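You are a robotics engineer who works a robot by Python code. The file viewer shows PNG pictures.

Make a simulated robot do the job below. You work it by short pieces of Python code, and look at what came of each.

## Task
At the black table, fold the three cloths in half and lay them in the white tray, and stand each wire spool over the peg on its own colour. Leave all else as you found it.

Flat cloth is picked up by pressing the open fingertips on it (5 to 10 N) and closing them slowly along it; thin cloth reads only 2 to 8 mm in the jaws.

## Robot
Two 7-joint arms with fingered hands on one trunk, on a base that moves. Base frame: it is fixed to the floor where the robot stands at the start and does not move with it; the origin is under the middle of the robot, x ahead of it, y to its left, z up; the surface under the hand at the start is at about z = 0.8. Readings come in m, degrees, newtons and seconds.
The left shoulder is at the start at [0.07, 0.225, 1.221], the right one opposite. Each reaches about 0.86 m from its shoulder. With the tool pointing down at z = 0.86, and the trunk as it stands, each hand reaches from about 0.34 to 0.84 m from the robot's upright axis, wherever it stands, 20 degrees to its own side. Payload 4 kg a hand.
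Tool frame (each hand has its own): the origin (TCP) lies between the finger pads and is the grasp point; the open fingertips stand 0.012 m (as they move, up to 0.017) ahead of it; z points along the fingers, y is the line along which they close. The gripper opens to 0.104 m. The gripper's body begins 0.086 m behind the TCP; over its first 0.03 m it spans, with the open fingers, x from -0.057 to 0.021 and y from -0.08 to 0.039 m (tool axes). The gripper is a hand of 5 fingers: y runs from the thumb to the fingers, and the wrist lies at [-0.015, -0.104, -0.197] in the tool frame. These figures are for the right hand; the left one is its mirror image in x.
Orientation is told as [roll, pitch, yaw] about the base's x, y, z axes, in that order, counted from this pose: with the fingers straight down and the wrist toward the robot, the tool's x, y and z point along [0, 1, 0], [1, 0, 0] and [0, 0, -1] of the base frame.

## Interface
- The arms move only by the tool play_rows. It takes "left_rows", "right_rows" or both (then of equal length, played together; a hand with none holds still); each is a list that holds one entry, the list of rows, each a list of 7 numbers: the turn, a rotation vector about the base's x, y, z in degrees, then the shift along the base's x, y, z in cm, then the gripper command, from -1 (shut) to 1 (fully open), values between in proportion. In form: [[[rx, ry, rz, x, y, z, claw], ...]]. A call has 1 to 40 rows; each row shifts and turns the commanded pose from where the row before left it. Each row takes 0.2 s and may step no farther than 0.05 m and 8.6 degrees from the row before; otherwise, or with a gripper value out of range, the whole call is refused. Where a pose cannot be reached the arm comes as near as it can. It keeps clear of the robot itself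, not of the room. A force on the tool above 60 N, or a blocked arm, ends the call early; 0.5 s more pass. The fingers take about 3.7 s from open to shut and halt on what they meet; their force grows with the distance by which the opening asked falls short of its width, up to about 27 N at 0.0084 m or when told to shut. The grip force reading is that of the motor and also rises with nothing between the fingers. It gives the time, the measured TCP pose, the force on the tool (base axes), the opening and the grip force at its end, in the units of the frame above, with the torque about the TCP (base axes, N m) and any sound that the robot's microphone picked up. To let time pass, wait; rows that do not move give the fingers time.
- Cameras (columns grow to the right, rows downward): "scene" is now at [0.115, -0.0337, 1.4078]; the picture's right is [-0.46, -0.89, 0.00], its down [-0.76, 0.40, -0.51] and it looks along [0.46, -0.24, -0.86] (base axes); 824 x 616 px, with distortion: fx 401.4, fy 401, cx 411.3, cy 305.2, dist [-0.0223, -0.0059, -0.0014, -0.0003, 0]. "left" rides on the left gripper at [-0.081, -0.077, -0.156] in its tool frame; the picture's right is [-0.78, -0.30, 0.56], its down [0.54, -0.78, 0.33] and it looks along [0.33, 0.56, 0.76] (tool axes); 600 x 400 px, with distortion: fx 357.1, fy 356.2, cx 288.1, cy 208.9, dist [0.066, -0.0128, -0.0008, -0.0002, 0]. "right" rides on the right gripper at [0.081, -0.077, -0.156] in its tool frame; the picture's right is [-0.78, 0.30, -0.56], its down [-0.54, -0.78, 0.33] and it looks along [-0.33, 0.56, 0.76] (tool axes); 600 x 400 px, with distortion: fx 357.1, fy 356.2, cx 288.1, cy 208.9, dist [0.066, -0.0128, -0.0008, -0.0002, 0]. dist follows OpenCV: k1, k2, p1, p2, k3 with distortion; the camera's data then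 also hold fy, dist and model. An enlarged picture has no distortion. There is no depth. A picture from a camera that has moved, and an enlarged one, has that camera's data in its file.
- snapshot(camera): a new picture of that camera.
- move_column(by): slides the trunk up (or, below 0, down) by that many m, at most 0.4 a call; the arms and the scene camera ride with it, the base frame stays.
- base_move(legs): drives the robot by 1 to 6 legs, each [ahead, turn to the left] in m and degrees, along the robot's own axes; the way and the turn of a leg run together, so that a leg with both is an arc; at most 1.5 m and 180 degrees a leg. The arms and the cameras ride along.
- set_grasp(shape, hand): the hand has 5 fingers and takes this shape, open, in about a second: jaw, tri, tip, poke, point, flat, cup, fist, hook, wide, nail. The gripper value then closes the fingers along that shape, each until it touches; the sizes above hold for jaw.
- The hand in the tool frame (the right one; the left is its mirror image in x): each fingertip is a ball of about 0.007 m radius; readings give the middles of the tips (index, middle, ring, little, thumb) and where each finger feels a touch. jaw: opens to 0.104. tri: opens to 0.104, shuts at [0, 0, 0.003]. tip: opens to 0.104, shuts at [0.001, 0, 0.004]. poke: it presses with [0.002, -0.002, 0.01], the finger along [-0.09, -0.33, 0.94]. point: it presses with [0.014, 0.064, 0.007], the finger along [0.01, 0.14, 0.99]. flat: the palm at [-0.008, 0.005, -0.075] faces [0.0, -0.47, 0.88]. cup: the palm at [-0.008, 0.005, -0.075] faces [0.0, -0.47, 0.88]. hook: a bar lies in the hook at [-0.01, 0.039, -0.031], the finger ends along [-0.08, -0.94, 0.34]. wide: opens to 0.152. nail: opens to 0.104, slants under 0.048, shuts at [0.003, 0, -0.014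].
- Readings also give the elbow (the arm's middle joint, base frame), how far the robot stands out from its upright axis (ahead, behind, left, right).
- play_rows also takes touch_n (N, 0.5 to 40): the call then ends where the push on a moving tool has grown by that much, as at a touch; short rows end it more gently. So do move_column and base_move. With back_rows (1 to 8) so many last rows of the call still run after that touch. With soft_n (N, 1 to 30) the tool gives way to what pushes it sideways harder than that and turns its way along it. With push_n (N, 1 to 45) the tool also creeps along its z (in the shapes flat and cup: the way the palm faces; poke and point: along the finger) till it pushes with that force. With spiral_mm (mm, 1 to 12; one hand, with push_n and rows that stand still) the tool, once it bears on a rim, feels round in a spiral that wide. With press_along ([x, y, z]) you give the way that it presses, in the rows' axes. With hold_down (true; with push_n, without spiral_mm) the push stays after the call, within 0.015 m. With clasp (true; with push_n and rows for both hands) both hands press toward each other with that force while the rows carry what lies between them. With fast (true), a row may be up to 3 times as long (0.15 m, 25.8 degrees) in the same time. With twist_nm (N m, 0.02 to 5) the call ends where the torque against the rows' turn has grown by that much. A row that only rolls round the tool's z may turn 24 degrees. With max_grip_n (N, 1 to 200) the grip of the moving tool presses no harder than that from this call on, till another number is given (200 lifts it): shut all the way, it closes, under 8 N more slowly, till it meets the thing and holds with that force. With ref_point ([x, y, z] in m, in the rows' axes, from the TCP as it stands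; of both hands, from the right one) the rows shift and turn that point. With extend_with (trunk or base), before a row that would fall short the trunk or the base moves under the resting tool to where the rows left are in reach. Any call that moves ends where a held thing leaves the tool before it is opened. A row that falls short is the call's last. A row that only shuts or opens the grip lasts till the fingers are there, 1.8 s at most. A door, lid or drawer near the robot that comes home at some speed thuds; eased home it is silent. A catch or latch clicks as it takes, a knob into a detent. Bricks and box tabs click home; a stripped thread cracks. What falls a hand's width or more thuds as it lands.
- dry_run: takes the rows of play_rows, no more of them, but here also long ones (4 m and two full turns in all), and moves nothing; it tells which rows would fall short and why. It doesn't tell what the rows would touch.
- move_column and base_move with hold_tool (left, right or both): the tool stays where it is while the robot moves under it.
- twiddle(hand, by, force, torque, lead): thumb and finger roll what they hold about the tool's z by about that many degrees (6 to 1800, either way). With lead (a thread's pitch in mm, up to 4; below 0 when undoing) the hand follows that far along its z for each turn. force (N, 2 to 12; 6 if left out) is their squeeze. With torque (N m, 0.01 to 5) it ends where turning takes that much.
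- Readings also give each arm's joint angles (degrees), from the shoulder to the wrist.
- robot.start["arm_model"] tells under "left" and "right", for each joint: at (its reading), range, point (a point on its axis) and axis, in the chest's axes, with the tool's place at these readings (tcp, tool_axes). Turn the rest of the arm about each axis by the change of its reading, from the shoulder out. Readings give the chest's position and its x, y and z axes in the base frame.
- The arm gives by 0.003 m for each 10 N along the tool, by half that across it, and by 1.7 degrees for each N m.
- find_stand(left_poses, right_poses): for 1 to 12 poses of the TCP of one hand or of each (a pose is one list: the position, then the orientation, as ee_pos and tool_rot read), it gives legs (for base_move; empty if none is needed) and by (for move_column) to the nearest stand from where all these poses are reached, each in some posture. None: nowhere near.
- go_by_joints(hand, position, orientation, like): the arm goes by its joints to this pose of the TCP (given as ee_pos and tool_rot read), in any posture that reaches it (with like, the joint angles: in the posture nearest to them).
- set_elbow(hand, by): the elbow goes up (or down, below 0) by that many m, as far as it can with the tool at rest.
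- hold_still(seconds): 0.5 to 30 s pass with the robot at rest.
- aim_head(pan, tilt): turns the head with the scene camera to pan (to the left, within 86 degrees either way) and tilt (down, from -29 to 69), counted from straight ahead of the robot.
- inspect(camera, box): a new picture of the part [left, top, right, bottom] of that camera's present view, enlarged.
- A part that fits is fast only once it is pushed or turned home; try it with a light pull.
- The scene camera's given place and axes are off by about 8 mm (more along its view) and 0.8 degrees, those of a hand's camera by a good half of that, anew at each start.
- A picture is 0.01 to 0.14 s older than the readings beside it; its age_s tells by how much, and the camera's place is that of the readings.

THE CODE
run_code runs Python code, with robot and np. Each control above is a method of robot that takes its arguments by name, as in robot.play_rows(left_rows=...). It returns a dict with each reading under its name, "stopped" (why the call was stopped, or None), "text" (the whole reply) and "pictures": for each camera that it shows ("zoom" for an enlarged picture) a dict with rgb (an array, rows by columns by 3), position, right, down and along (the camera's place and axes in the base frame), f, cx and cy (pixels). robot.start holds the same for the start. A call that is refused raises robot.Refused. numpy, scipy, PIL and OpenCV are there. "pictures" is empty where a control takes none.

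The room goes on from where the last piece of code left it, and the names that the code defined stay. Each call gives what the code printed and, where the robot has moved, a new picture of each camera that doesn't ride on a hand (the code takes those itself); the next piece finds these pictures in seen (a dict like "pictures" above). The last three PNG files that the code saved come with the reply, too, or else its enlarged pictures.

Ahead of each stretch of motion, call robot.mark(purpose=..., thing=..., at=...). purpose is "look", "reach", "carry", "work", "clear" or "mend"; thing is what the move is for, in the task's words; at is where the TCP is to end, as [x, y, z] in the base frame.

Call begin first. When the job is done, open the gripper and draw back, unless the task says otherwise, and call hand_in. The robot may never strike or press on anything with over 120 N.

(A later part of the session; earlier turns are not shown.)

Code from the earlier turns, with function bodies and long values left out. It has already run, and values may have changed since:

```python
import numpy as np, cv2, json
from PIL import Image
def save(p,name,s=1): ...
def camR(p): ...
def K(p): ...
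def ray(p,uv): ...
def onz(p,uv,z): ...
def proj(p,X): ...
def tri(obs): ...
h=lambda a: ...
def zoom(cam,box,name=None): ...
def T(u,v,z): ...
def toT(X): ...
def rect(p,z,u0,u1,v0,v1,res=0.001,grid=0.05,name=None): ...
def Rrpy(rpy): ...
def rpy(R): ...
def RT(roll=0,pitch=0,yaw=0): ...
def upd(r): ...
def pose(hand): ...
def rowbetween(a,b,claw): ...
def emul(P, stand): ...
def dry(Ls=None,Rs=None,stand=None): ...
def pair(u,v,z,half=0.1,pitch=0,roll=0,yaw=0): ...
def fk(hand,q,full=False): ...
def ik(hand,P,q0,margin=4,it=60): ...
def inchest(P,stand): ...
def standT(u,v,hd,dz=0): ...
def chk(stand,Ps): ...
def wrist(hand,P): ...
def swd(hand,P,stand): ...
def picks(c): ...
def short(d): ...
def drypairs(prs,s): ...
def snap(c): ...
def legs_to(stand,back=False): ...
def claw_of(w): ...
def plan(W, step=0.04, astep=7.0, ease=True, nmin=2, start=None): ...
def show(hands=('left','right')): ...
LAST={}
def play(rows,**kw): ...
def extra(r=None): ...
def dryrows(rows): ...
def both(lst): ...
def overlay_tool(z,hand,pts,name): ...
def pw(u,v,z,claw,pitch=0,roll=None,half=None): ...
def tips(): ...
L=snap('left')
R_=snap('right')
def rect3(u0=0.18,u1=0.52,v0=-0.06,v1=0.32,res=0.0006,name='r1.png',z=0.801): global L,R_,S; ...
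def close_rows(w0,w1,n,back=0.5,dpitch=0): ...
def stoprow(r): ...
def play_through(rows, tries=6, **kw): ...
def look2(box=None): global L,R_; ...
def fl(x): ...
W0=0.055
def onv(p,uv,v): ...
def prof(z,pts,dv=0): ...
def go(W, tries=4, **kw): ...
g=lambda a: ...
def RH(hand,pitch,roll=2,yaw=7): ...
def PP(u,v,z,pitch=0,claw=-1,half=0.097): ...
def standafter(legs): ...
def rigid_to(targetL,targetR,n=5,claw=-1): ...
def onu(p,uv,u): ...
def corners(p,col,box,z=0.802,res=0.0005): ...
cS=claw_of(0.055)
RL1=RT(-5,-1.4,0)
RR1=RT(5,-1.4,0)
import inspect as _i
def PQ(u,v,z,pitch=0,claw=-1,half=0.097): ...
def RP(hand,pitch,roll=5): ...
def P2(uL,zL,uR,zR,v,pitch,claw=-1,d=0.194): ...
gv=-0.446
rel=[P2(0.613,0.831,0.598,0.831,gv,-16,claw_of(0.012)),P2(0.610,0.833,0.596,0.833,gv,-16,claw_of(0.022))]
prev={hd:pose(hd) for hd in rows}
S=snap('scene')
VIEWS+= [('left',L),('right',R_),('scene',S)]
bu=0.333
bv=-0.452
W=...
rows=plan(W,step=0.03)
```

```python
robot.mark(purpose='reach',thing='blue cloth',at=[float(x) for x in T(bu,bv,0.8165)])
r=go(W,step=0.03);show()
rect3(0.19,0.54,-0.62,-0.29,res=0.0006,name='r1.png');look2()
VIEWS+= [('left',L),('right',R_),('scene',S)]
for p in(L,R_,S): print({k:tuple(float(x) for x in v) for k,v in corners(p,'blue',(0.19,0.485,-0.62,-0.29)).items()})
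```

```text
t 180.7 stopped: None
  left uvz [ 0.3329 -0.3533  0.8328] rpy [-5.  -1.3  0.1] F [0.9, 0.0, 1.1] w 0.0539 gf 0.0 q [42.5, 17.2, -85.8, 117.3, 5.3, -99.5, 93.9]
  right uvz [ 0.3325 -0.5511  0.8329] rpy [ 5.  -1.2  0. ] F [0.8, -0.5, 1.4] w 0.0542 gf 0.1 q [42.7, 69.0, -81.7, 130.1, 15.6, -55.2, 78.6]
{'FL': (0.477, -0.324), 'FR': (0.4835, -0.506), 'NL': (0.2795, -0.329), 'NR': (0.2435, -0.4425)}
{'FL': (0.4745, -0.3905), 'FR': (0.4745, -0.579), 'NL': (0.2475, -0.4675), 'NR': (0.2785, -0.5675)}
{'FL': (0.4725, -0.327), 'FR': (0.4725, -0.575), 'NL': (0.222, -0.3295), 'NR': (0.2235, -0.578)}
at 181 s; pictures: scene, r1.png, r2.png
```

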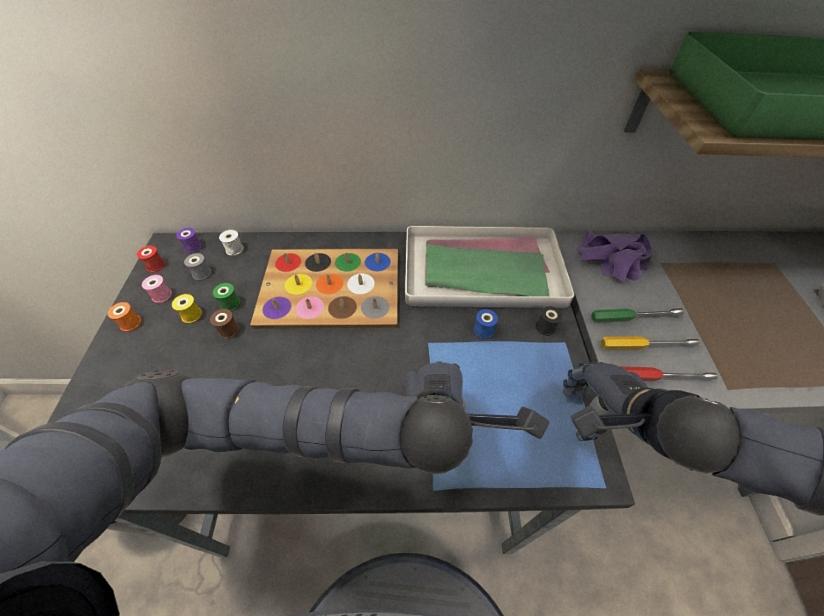

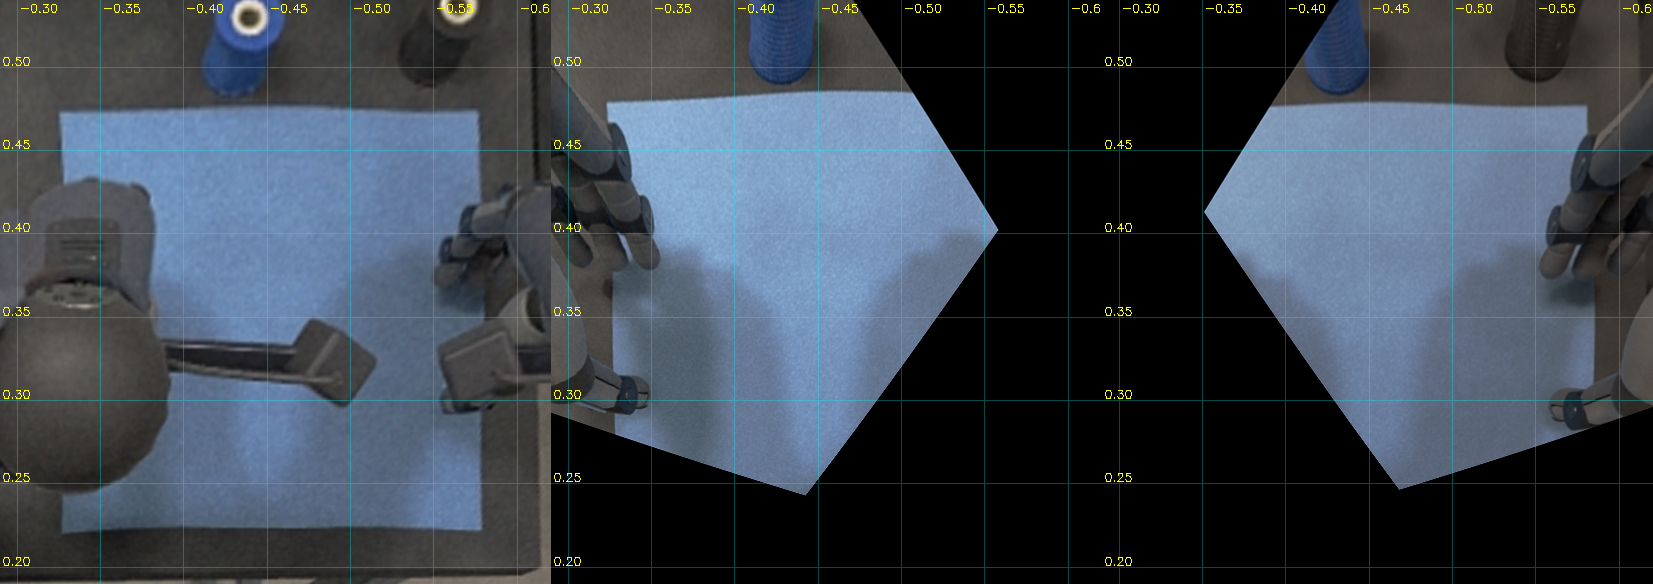

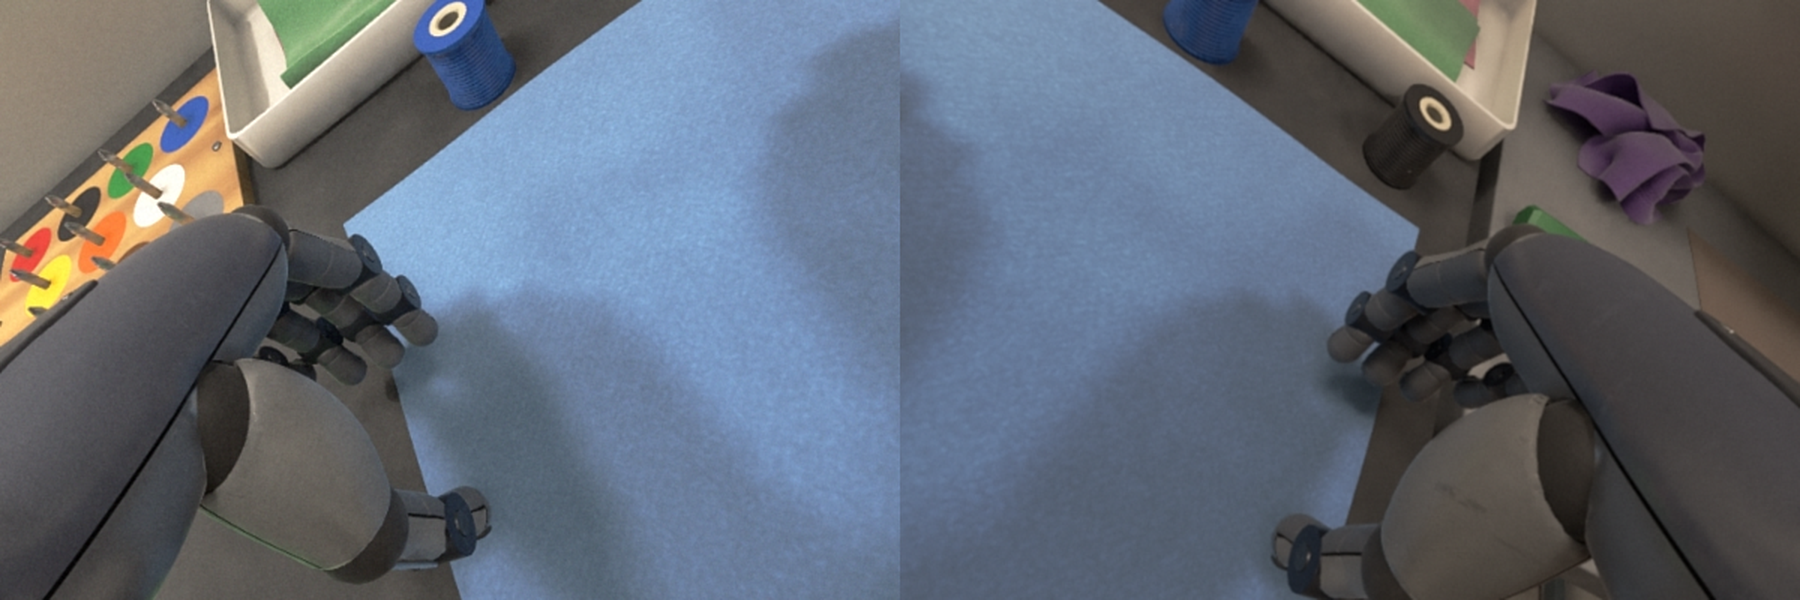

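```python
bu=0.335
r=go(dict(left=[(T(bu,bv+0.099,0.8165),RL1,cS)],right=[(T(bu,bv-0.099,0.8165),RR1,cS)]),step=0.006);show()
robot.mark(purpose='work',thing='blue cloth',at=[float(x) for x in T(0.32,bv,0.812)])
rw=[[0,0,0,0,0,0,cS]]*3+close_rows(0.055,0.022,10,back=0.5,dpitch=-0.2)
r=play_through(dict(left=rw,right=rw),push_n=5.5);show()
L=snap('left');R_=snap('right')
zl=zoom('left',[230,150,470,400]);zr=zoom('right',[130,150,370,400])
Image.fromarray(np.hstack([zl['rgb'],zr['rgb']]).astype(np.uint8)).save('r1.png');look2([420,320,640,500])
```

```text
t 182.2 stopped: None
  left uvz [ 0.3347 -0.3522  0.8164] rpy [-5.  -1.3 -0. ] F [-0.2, -0.2, 0.8] w 0.0539 gf 0.1 q [41.4, 17.6, -86.6, 115.2, 3.9, -96.9, 94.2]
  right uvz [ 0.3355 -0.5512  0.8167] rpy [ 5.  -1.1  0. ] F [-0.3, 0.3, 0.9] w 0.0542 gf 0.0 q [41.1, 67.6, -82.0, 127.4, 13.6, -53.8, 79.2]
t 185.3 stopped: None
  left uvz [ 0.3204 -0.3526  0.8133] rpy [-5.  -1.8 -0. ] F [4.4, 0.2, 6.3] w 0.0232 gf 0.1 q [39.9, 17.2, -87.8, 116.3, 1.5, -98.3, 95.1]
  right uvz [ 0.3223 -0.5505  0.8127] rpy [ 4.8 -2.   0.1] F [2.9, 0.1, 7.6] w 0.0246 gf 11.5 q [38.4, 68.6, -82.1, 129.0, 9.1, -53.7, 81.5]
at 185 s; pictures: scene, r1.png, r2.png, r3.png
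```

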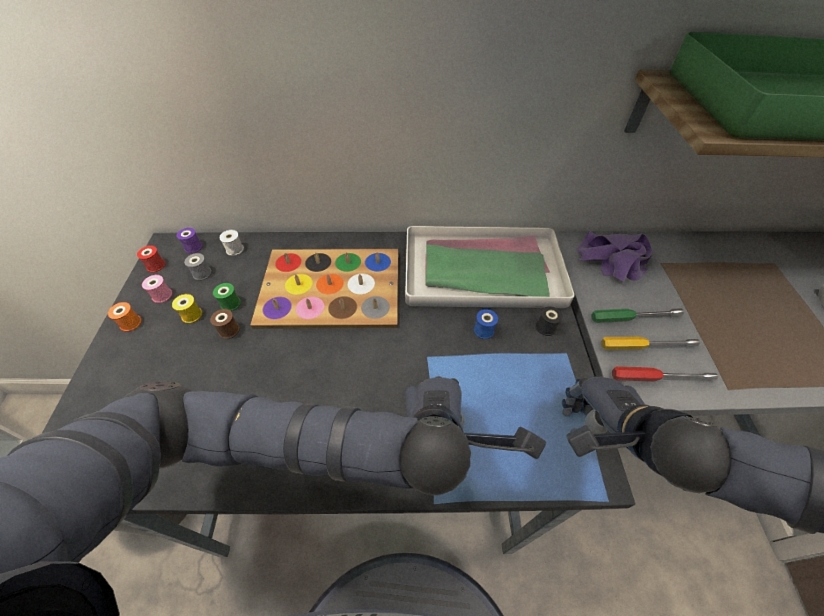

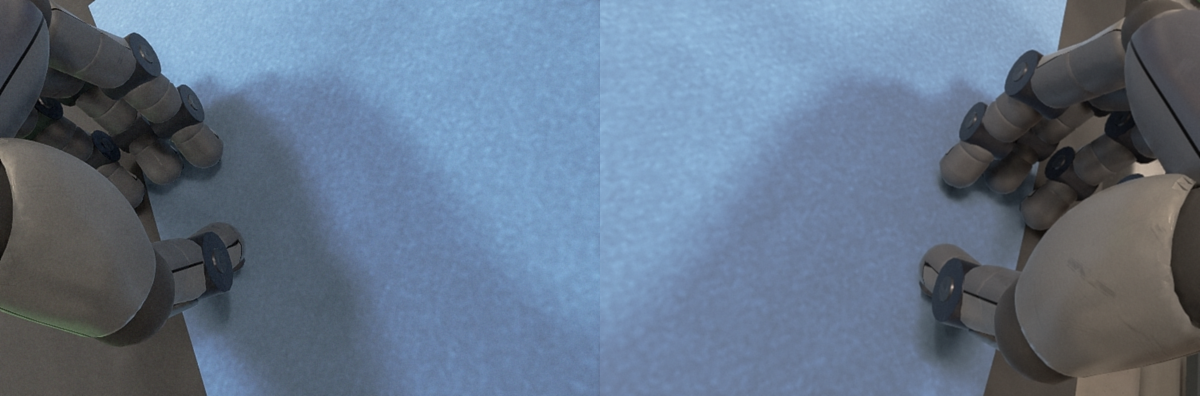

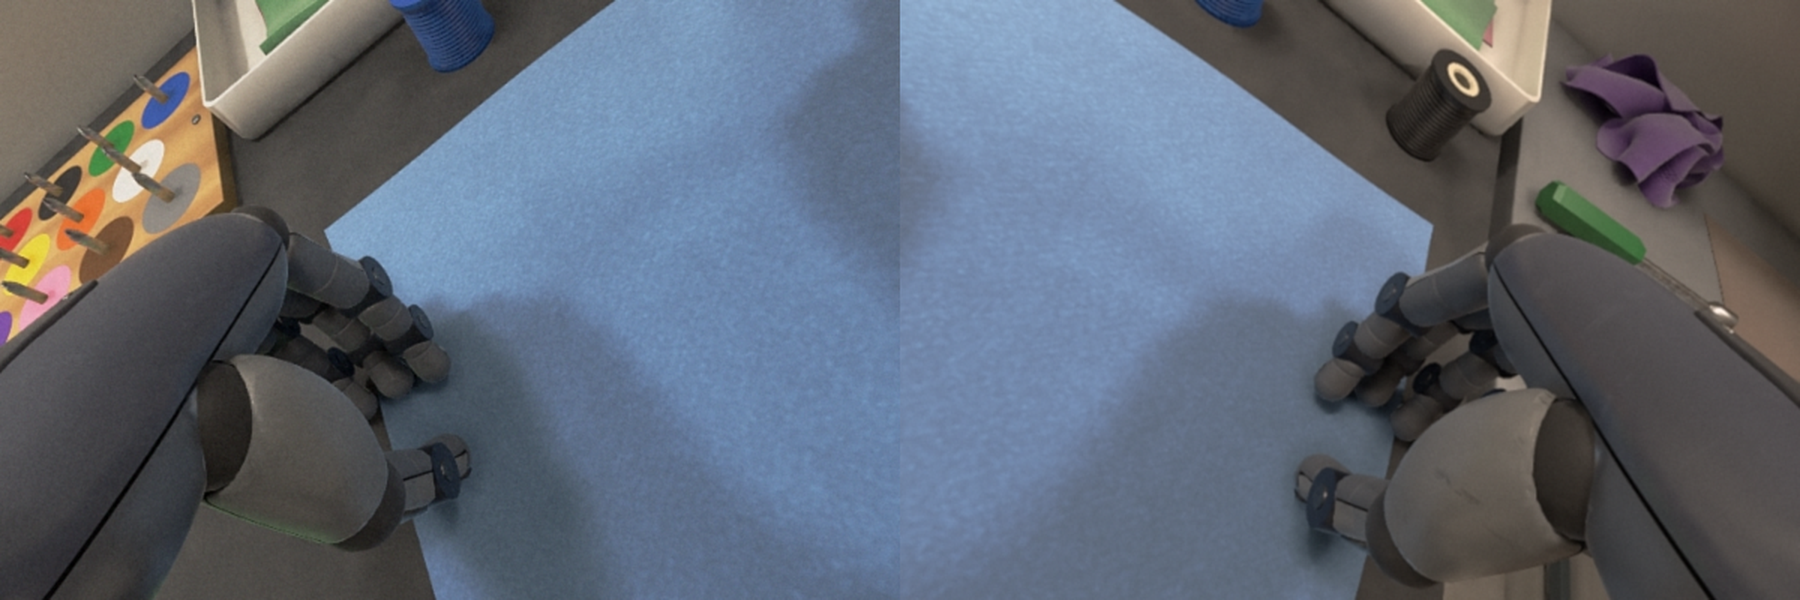

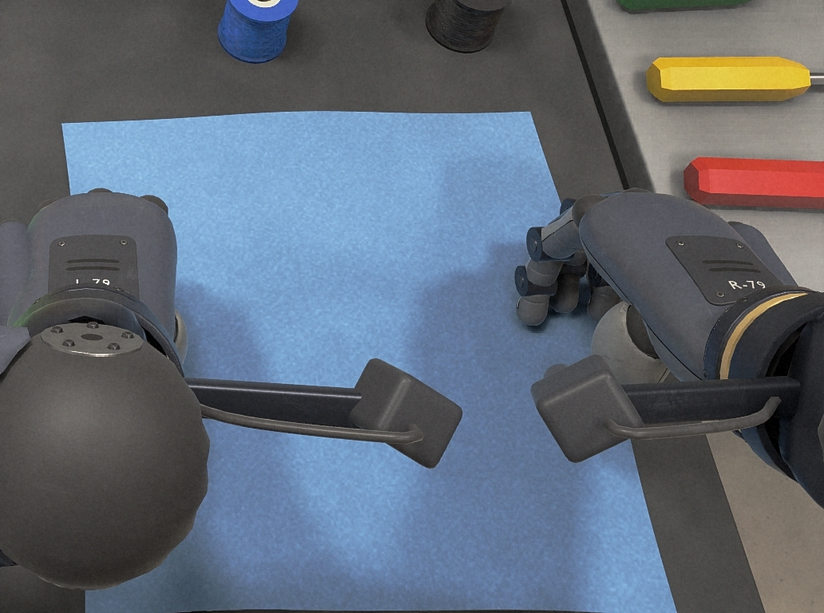

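```python
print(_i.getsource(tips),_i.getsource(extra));tips();extra()
print(LAST['text'][:2500])
rect3(0.17,0.50,-0.62,-0.29,res=0.0006,name='r1.png')
for p in(L,R_,S): print({k:tuple(float(x) for x in v) for k,v in corners(p,'blue',(0.17,0.475,-0.62,-0.29)).items()})
```

```text
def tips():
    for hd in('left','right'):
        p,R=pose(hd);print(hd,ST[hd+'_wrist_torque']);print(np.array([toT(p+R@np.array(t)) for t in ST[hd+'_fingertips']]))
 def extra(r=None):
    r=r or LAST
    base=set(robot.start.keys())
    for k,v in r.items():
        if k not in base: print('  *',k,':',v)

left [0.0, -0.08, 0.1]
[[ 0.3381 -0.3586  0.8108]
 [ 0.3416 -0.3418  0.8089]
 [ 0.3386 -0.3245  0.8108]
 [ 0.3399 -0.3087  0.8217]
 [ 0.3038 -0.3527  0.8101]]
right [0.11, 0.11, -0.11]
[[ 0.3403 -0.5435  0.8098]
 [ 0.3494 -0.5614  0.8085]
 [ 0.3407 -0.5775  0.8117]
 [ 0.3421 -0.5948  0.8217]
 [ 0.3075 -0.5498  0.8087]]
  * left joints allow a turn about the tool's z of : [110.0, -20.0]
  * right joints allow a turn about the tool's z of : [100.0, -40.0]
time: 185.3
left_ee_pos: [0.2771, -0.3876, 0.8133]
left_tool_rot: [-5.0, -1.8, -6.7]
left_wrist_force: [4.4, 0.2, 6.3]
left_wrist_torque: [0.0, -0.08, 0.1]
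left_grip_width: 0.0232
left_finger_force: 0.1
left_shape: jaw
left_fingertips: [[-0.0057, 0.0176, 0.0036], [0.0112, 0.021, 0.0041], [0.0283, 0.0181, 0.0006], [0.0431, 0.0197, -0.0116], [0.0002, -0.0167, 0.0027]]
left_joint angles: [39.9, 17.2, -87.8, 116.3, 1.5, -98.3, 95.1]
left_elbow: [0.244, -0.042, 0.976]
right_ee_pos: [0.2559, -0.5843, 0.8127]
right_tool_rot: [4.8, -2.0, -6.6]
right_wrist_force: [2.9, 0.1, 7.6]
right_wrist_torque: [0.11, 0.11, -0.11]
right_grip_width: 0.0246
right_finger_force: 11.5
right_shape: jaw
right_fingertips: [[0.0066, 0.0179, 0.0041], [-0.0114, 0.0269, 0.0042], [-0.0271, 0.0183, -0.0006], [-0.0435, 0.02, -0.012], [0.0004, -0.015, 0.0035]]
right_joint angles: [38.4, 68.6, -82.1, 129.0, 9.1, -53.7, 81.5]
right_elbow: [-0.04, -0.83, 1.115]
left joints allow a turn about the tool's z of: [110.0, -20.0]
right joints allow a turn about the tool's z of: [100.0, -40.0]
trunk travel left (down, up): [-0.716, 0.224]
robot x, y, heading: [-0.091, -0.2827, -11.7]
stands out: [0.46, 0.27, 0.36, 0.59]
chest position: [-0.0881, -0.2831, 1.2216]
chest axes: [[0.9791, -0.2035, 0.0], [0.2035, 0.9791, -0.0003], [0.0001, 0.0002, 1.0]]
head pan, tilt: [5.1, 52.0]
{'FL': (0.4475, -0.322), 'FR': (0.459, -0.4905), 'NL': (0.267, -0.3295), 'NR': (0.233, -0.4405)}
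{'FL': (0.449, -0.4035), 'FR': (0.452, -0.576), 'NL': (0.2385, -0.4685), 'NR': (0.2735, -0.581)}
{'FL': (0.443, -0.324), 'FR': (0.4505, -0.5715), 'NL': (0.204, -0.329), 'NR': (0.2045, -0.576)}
at 185 s; pictures: r1.png
```

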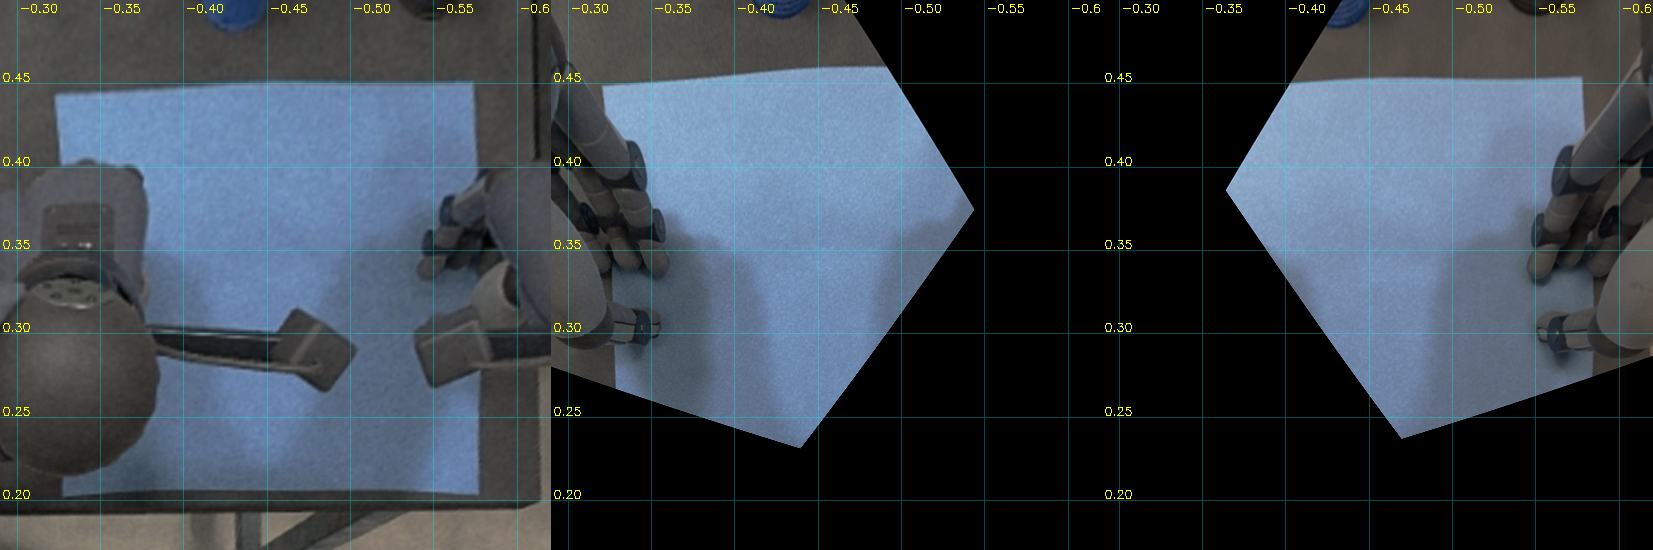

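```python
def enh(im,lo=1,hi=99):
    a=np.asarray(im).astype(float);g=a[...,2]
    l,h=np.percentile(g,[lo,hi]);return np.clip((a-l*0.8)/(h-l*0.8)*255,0,255).astype(np.uint8)
zl=zoom('left',[240,200,440,400]);zr=zoom('right',[160,200,360,400])
Image.fromarray(np.hstack([enh(zl['rgb']),enh(zr['rgb'])])).resize((1800,594),Image.LANCZOS).save('r1.png')
z=zoom('scene',[410,400,630,520],'r2.png')
```

```text
at 185 s; pictures: r1.png, r2.png
```

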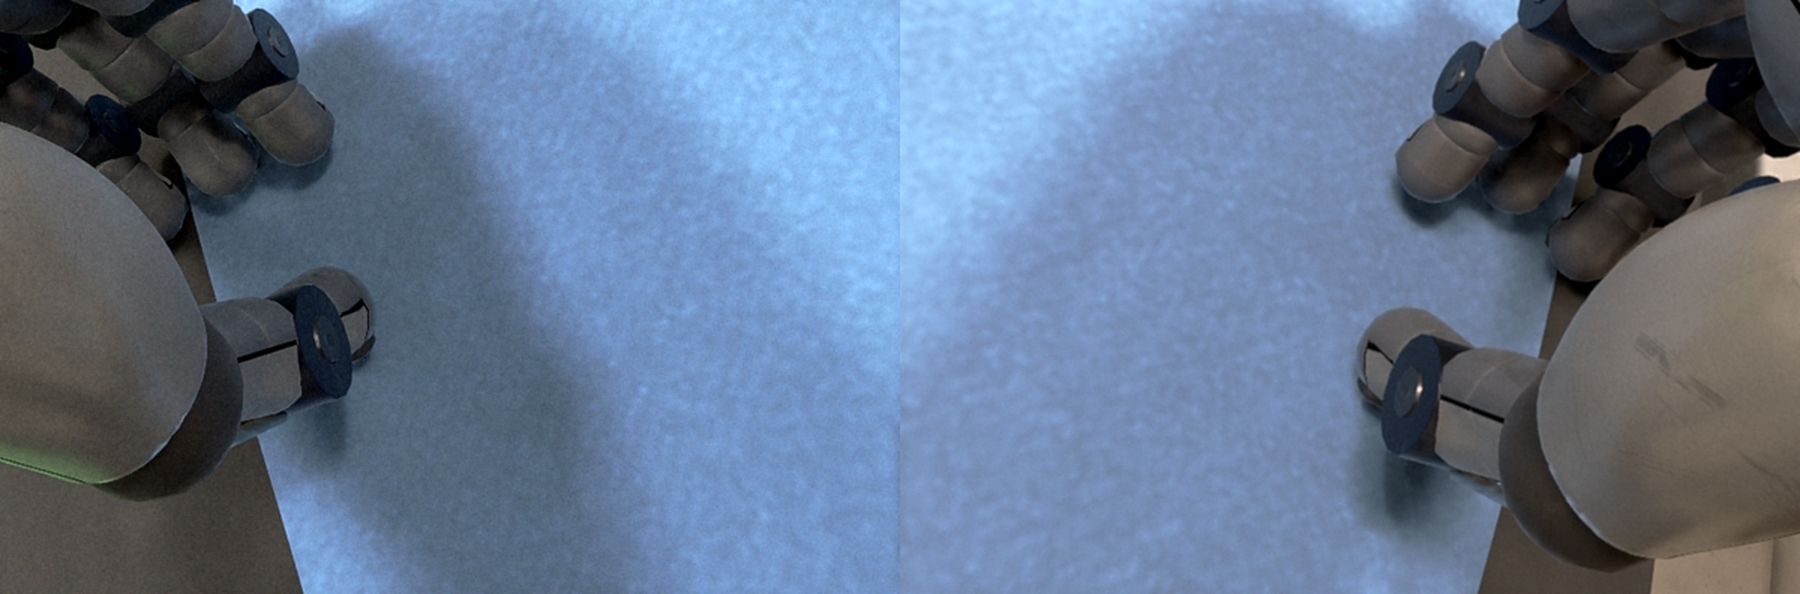

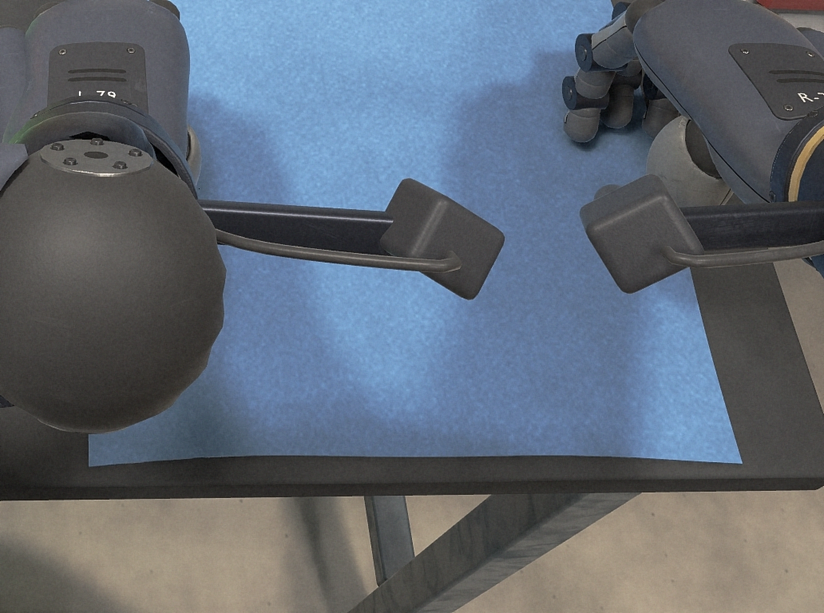

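```python
robot.mark(purpose='mend',thing='blue cloth',at=[float(x) for x in T(0.335,bv,0.813)])
rw=close_rows(0.022,0.055,8,back=0.5,dpitch=0.2)+[[0,0,0,0,0,0,cS]]
r=play_through(dict(left=rw,right=rw),push_n=4);show();tips()
rect3(0.17,0.50,-0.62,-0.29,res=0.0006,name='r1.png')
def bc(p,box=(0.17,0.482,-0.62,-0.29)): return {k:tuple(float(x) for x in v) for k,v in corners(p,'blue',box).items()}
for p in(L,R_,S): print(bc(p))
```

```text
t 187.6 stopped: None
  left uvz [ 0.3343 -0.3529  0.8126] rpy [-4.9 -1.3  0. ] F [0.4, -0.2, 1.3] w 0.0416 gf 0.0 q [40.6, 17.5, -86.3, 114.6, 3.2, -96.5, 93.8]
  right uvz [ 0.3359 -0.5501  0.8121] rpy [ 5.  -1.4  0.1] F [0.4, 0.1, 3.4] w 0.0426 gf 0.0 q [40.0, 67.0, -81.5, 126.8, 12.5, -53.5, 79.3]
left [-0.16, 0.05, 0.21]
[[ 0.3566 -0.3583  0.8104]
 [ 0.366  -0.3422  0.8102]
 [ 0.3641 -0.3249  0.8109]
 [ 0.3668 -0.3094  0.8219]
 [ 0.3179 -0.354   0.8109]]
right [0.2, -0.16, -0.1]
[[ 0.3578 -0.5436  0.8103]
 [ 0.3704 -0.5614  0.8093]
 [ 0.3668 -0.5775  0.8099]
 [ 0.3682 -0.5938  0.8213]
 [ 0.3179 -0.549   0.812 ]]
{'FL': (0.4495, -0.3235), 'FR': (0.4575, -0.4985), 'NL': (0.2825, -0.329), 'NR': (0.247, -0.4395)}
{'FL': (0.4485, -0.394), 'FR': (0.4495, -0.5775), 'NL': (0.2545, -0.4675), 'NR': (0.2885, -0.579)}
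{'FL': (0.4435, -0.324), 'FR': (0.4475, -0.5725), 'NL': (0.2025, -0.33), 'NR': (0.2095, -0.578)}
at 188 s; pictures: scene, r1.png
```

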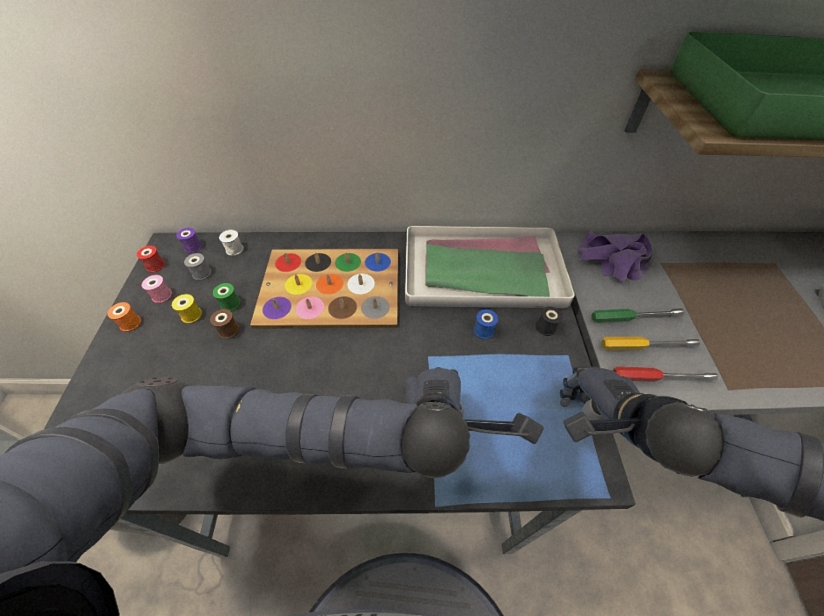

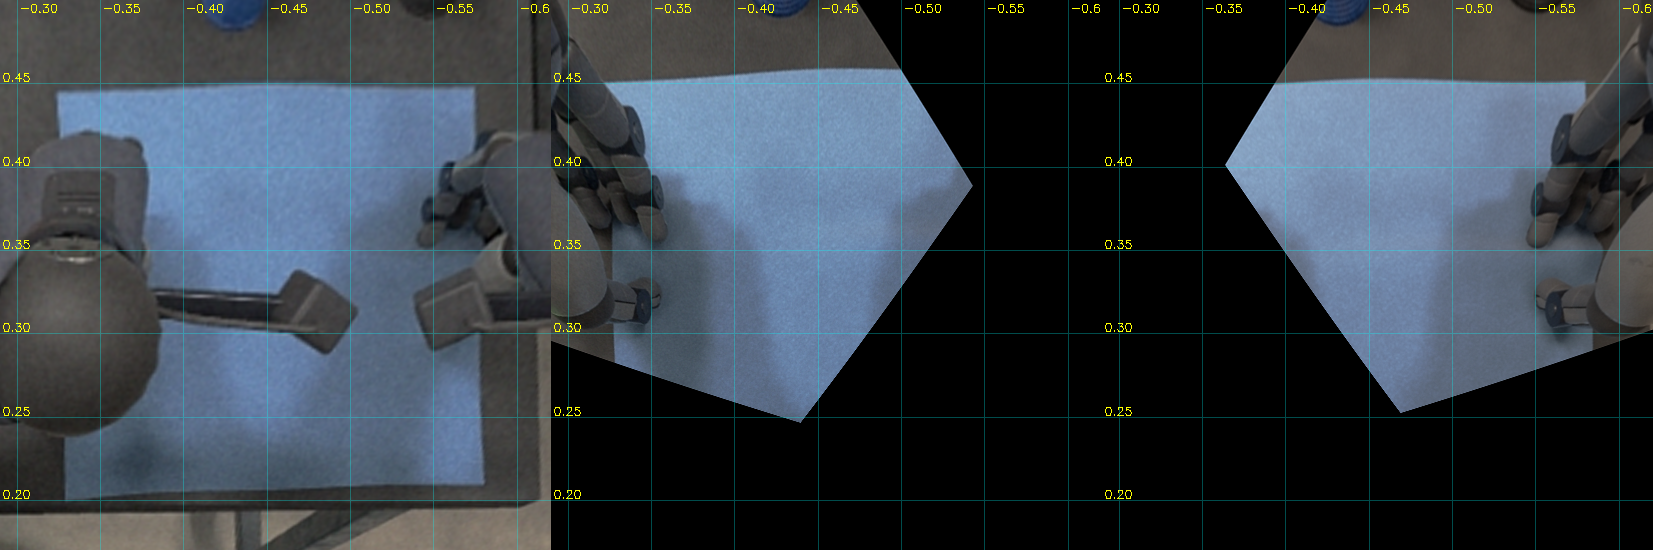

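```python
RL2=RT(-5,-2.1,0);RR2=RT(5,-2.1,0)
uL,uR=0.3115,0.317
robot.mark(purpose='mend',thing='blue cloth',at=[float(x) for x in T(0.314,bv,0.82)])
r=go(dict(left=[(T(0.333,bv+0.099,0.823),RL1,cS),(T(uL,bv+0.099,0.822),RL2,cS)],right=[(T(0.335,bv-0.099,0.823),RR1,cS),(T(uR,bv-0.099,0.822),RR2,cS)]),step=0.008);show();tips()
rect3(0.17,0.50,-0.62,-0.29,res=0.0006,name='r1.png')
for p in(L,R_,S): print(bc(p))
zl=zoom('left',[230,130,470,400]);zr=zoom('right',[130,130,370,400])
Image.fromarray(np.hstack([enh(zl['rgb']),enh(zr['rgb'])])).resize((1800,594),Image.LANCZOS).save('r2.png')
```

```text
t 189.8 stopped: None
  left uvz [ 0.3118 -0.3527  0.8225] rpy [-4.9 -2.   0. ] F [-0.6, -0.5, 0.0] w 0.0558 gf 0.1 q [39.2, 16.8, -87.4, 118.4, 0.8, -100.9, 94.6]
  right uvz [ 0.3168 -0.5513  0.8201] rpy [ 5.  -1.8 -0. ] F [0.7, -0.1, 1.4] w 0.0553 gf 0.2 q [37.9, 69.8, -81.2, 130.8, 9.8, -54.4, 81.3]
left [0.09, -0.22, 0.26]
[[ 0.3463 -0.3587  0.8205]
 [ 0.3461 -0.3423  0.8185]
 [ 0.3464 -0.3253  0.8215]
 [ 0.3483 -0.3096  0.8316]
 [ 0.2757 -0.3532  0.8186]]
right [0.35, 0.32, -0.03]
[[ 0.3522 -0.5444  0.8185]
 [ 0.3516 -0.5618  0.816 ]
 [ 0.3518 -0.5782  0.8188]
 [ 0.3537 -0.595   0.8294]
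 [ 0.281  -0.5507  0.8161]]
{'FL': (0.449, -0.325), 'FR': (0.455, -0.4995), 'NL': (0.258, -0.3305), 'NR': (0.224, -0.4415)}
{'FL': (0.4485, -0.398), 'FR': (0.4465, -0.578), 'NL': (0.2325, -0.469), 'NR': (0.261, -0.561)}
{'FL': (0.4455, -0.3265), 'FR': (0.4445, -0.574), 'NL': (0.199, -0.3305), 'NR': (0.1995, -0.576)}
at 190 s; pictures: scene, r1.png, r2.png
```

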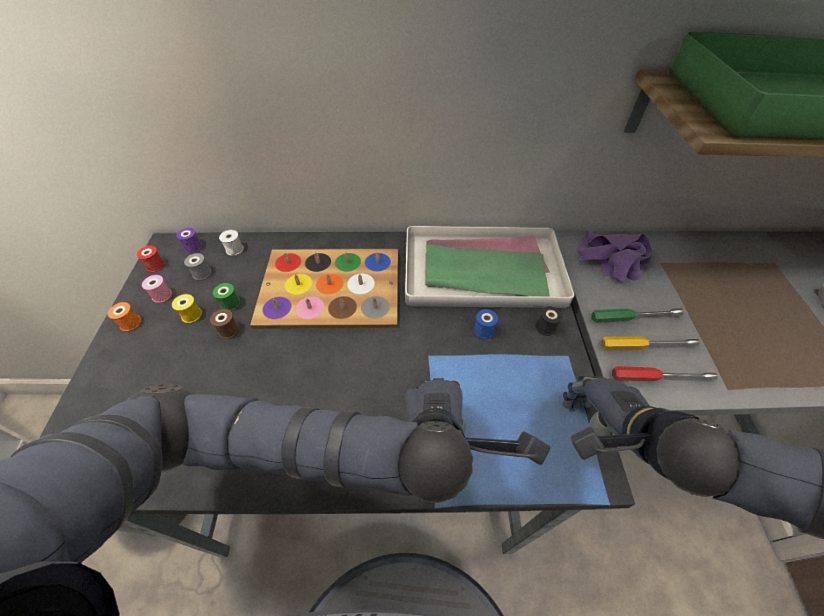

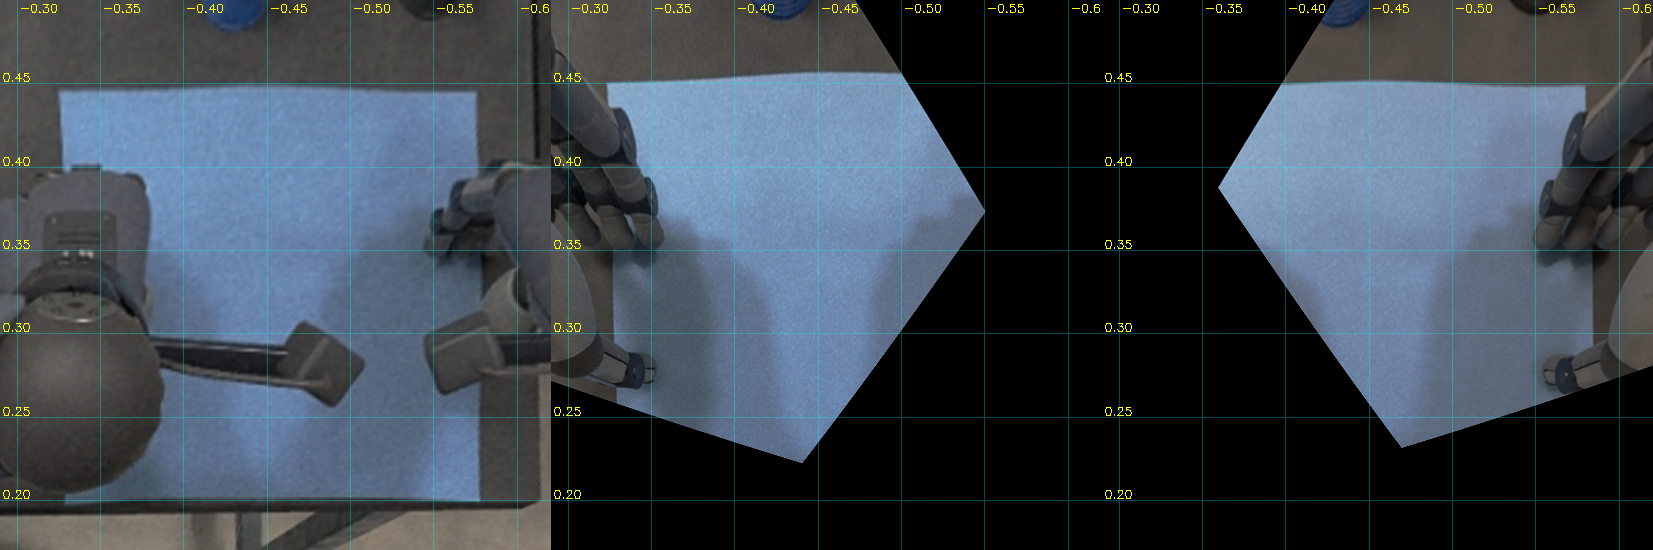

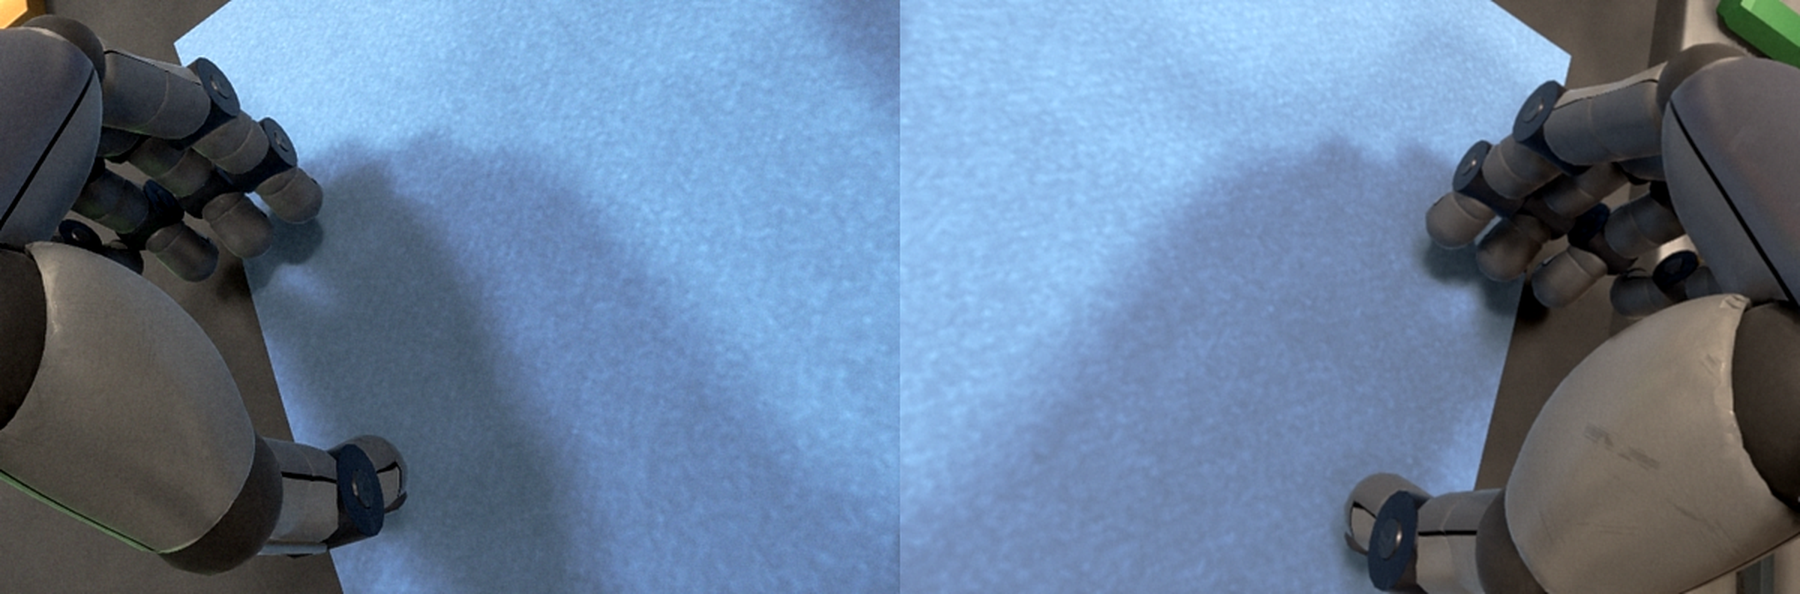

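```python
bu=0.3105
r=go(dict(left=[(T(bu,bv+0.099,0.8165),RL2,cS)],right=[(T(bu,bv-0.099,0.8165),RR2,cS)]),step=0.006);show()
robot.mark(purpose='work',thing='blue cloth',at=[float(x) for x in T(0.30,bv,0.812)])
rw=[[0,0,0,0,0,0,cS]]*3+close_rows(0.055,0.035,6,back=0.5,dpitch=-0.4)
r=play_through(dict(left=rw,right=rw),push_n=6);show();tips()
def lookb():
    rect3(0.17,0.50,-0.62,-0.29,res=0.0006,name='r1.png');print(bc(S))
    zl=zoom('left',[230,130,470,400]);zr=zoom('right',[130,130,370,400])
    Image.fromarray(np.hstack([enh(zl['rgb']),enh(zr['rgb'])])).resize((1800,594),Image.LANCZOS).save('r2.png')
lookb()
```

```text
t 190.9 stopped: None
  left uvz [ 0.3108 -0.3528  0.816 ] rpy [-4.9 -2.   0. ] F [-0.9, -0.5, -0.1] w 0.0558 gf 0.0 q [38.6, 16.9, -87.8, 117.7, 0.1, -100.0, 94.8]
  right uvz [ 0.3101 -0.5514  0.8164] rpy [ 5.  -2.3 -0. ] F [1.3, -0.8, 1.3] w 0.0553 gf 0.1 q [36.4, 70.2, -81.4, 131.3, 7.0, -54.1, 82.8]
t 193.2 stopped: None
  left uvz [ 0.3013 -0.3537  0.8125] rpy [-5.3 -3.   0.1] F [1.5, -0.8, 8.3] w 0.0343 gf 2.1 q [37.4, 16.6, -89.1, 118.0, -2.7, -100.5, 95.8]
  right uvz [ 0.2994 -0.5504  0.8123] rpy [ 5.  -2.5  0. ] F [1.0, -0.8, 1.9] w 0.0319 gf 0.0 q [34.5, 70.7, -81.7, 132.0, 4.2, -54.2, 84.2]
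left [0.3, -0.19, 0.26]
[[ 0.3232 -0.3596  0.8109]
 [ 0.3298 -0.3428  0.8092]
 [ 0.3224 -0.3254  0.811 ]
 [ 0.3243 -0.3088  0.8218]
 [ 0.2832 -0.3547  0.8106]]
right [0.38, 0.27, 0.12]
[[ 0.3196 -0.5446  0.8104]
 [ 0.3243 -0.5613  0.8085]
 [ 0.3215 -0.5772  0.8109]
 [ 0.323  -0.5943  0.8219]
 [ 0.2818 -0.5498  0.8093]]
{'FL': (0.445, -0.3265), 'FR': (0.4445, -0.574), 'NL': (0.2015, -0.375), 'NR': (0.203, -0.578)}
at 193 s; pictures: scene, r1.png, r2.png
```

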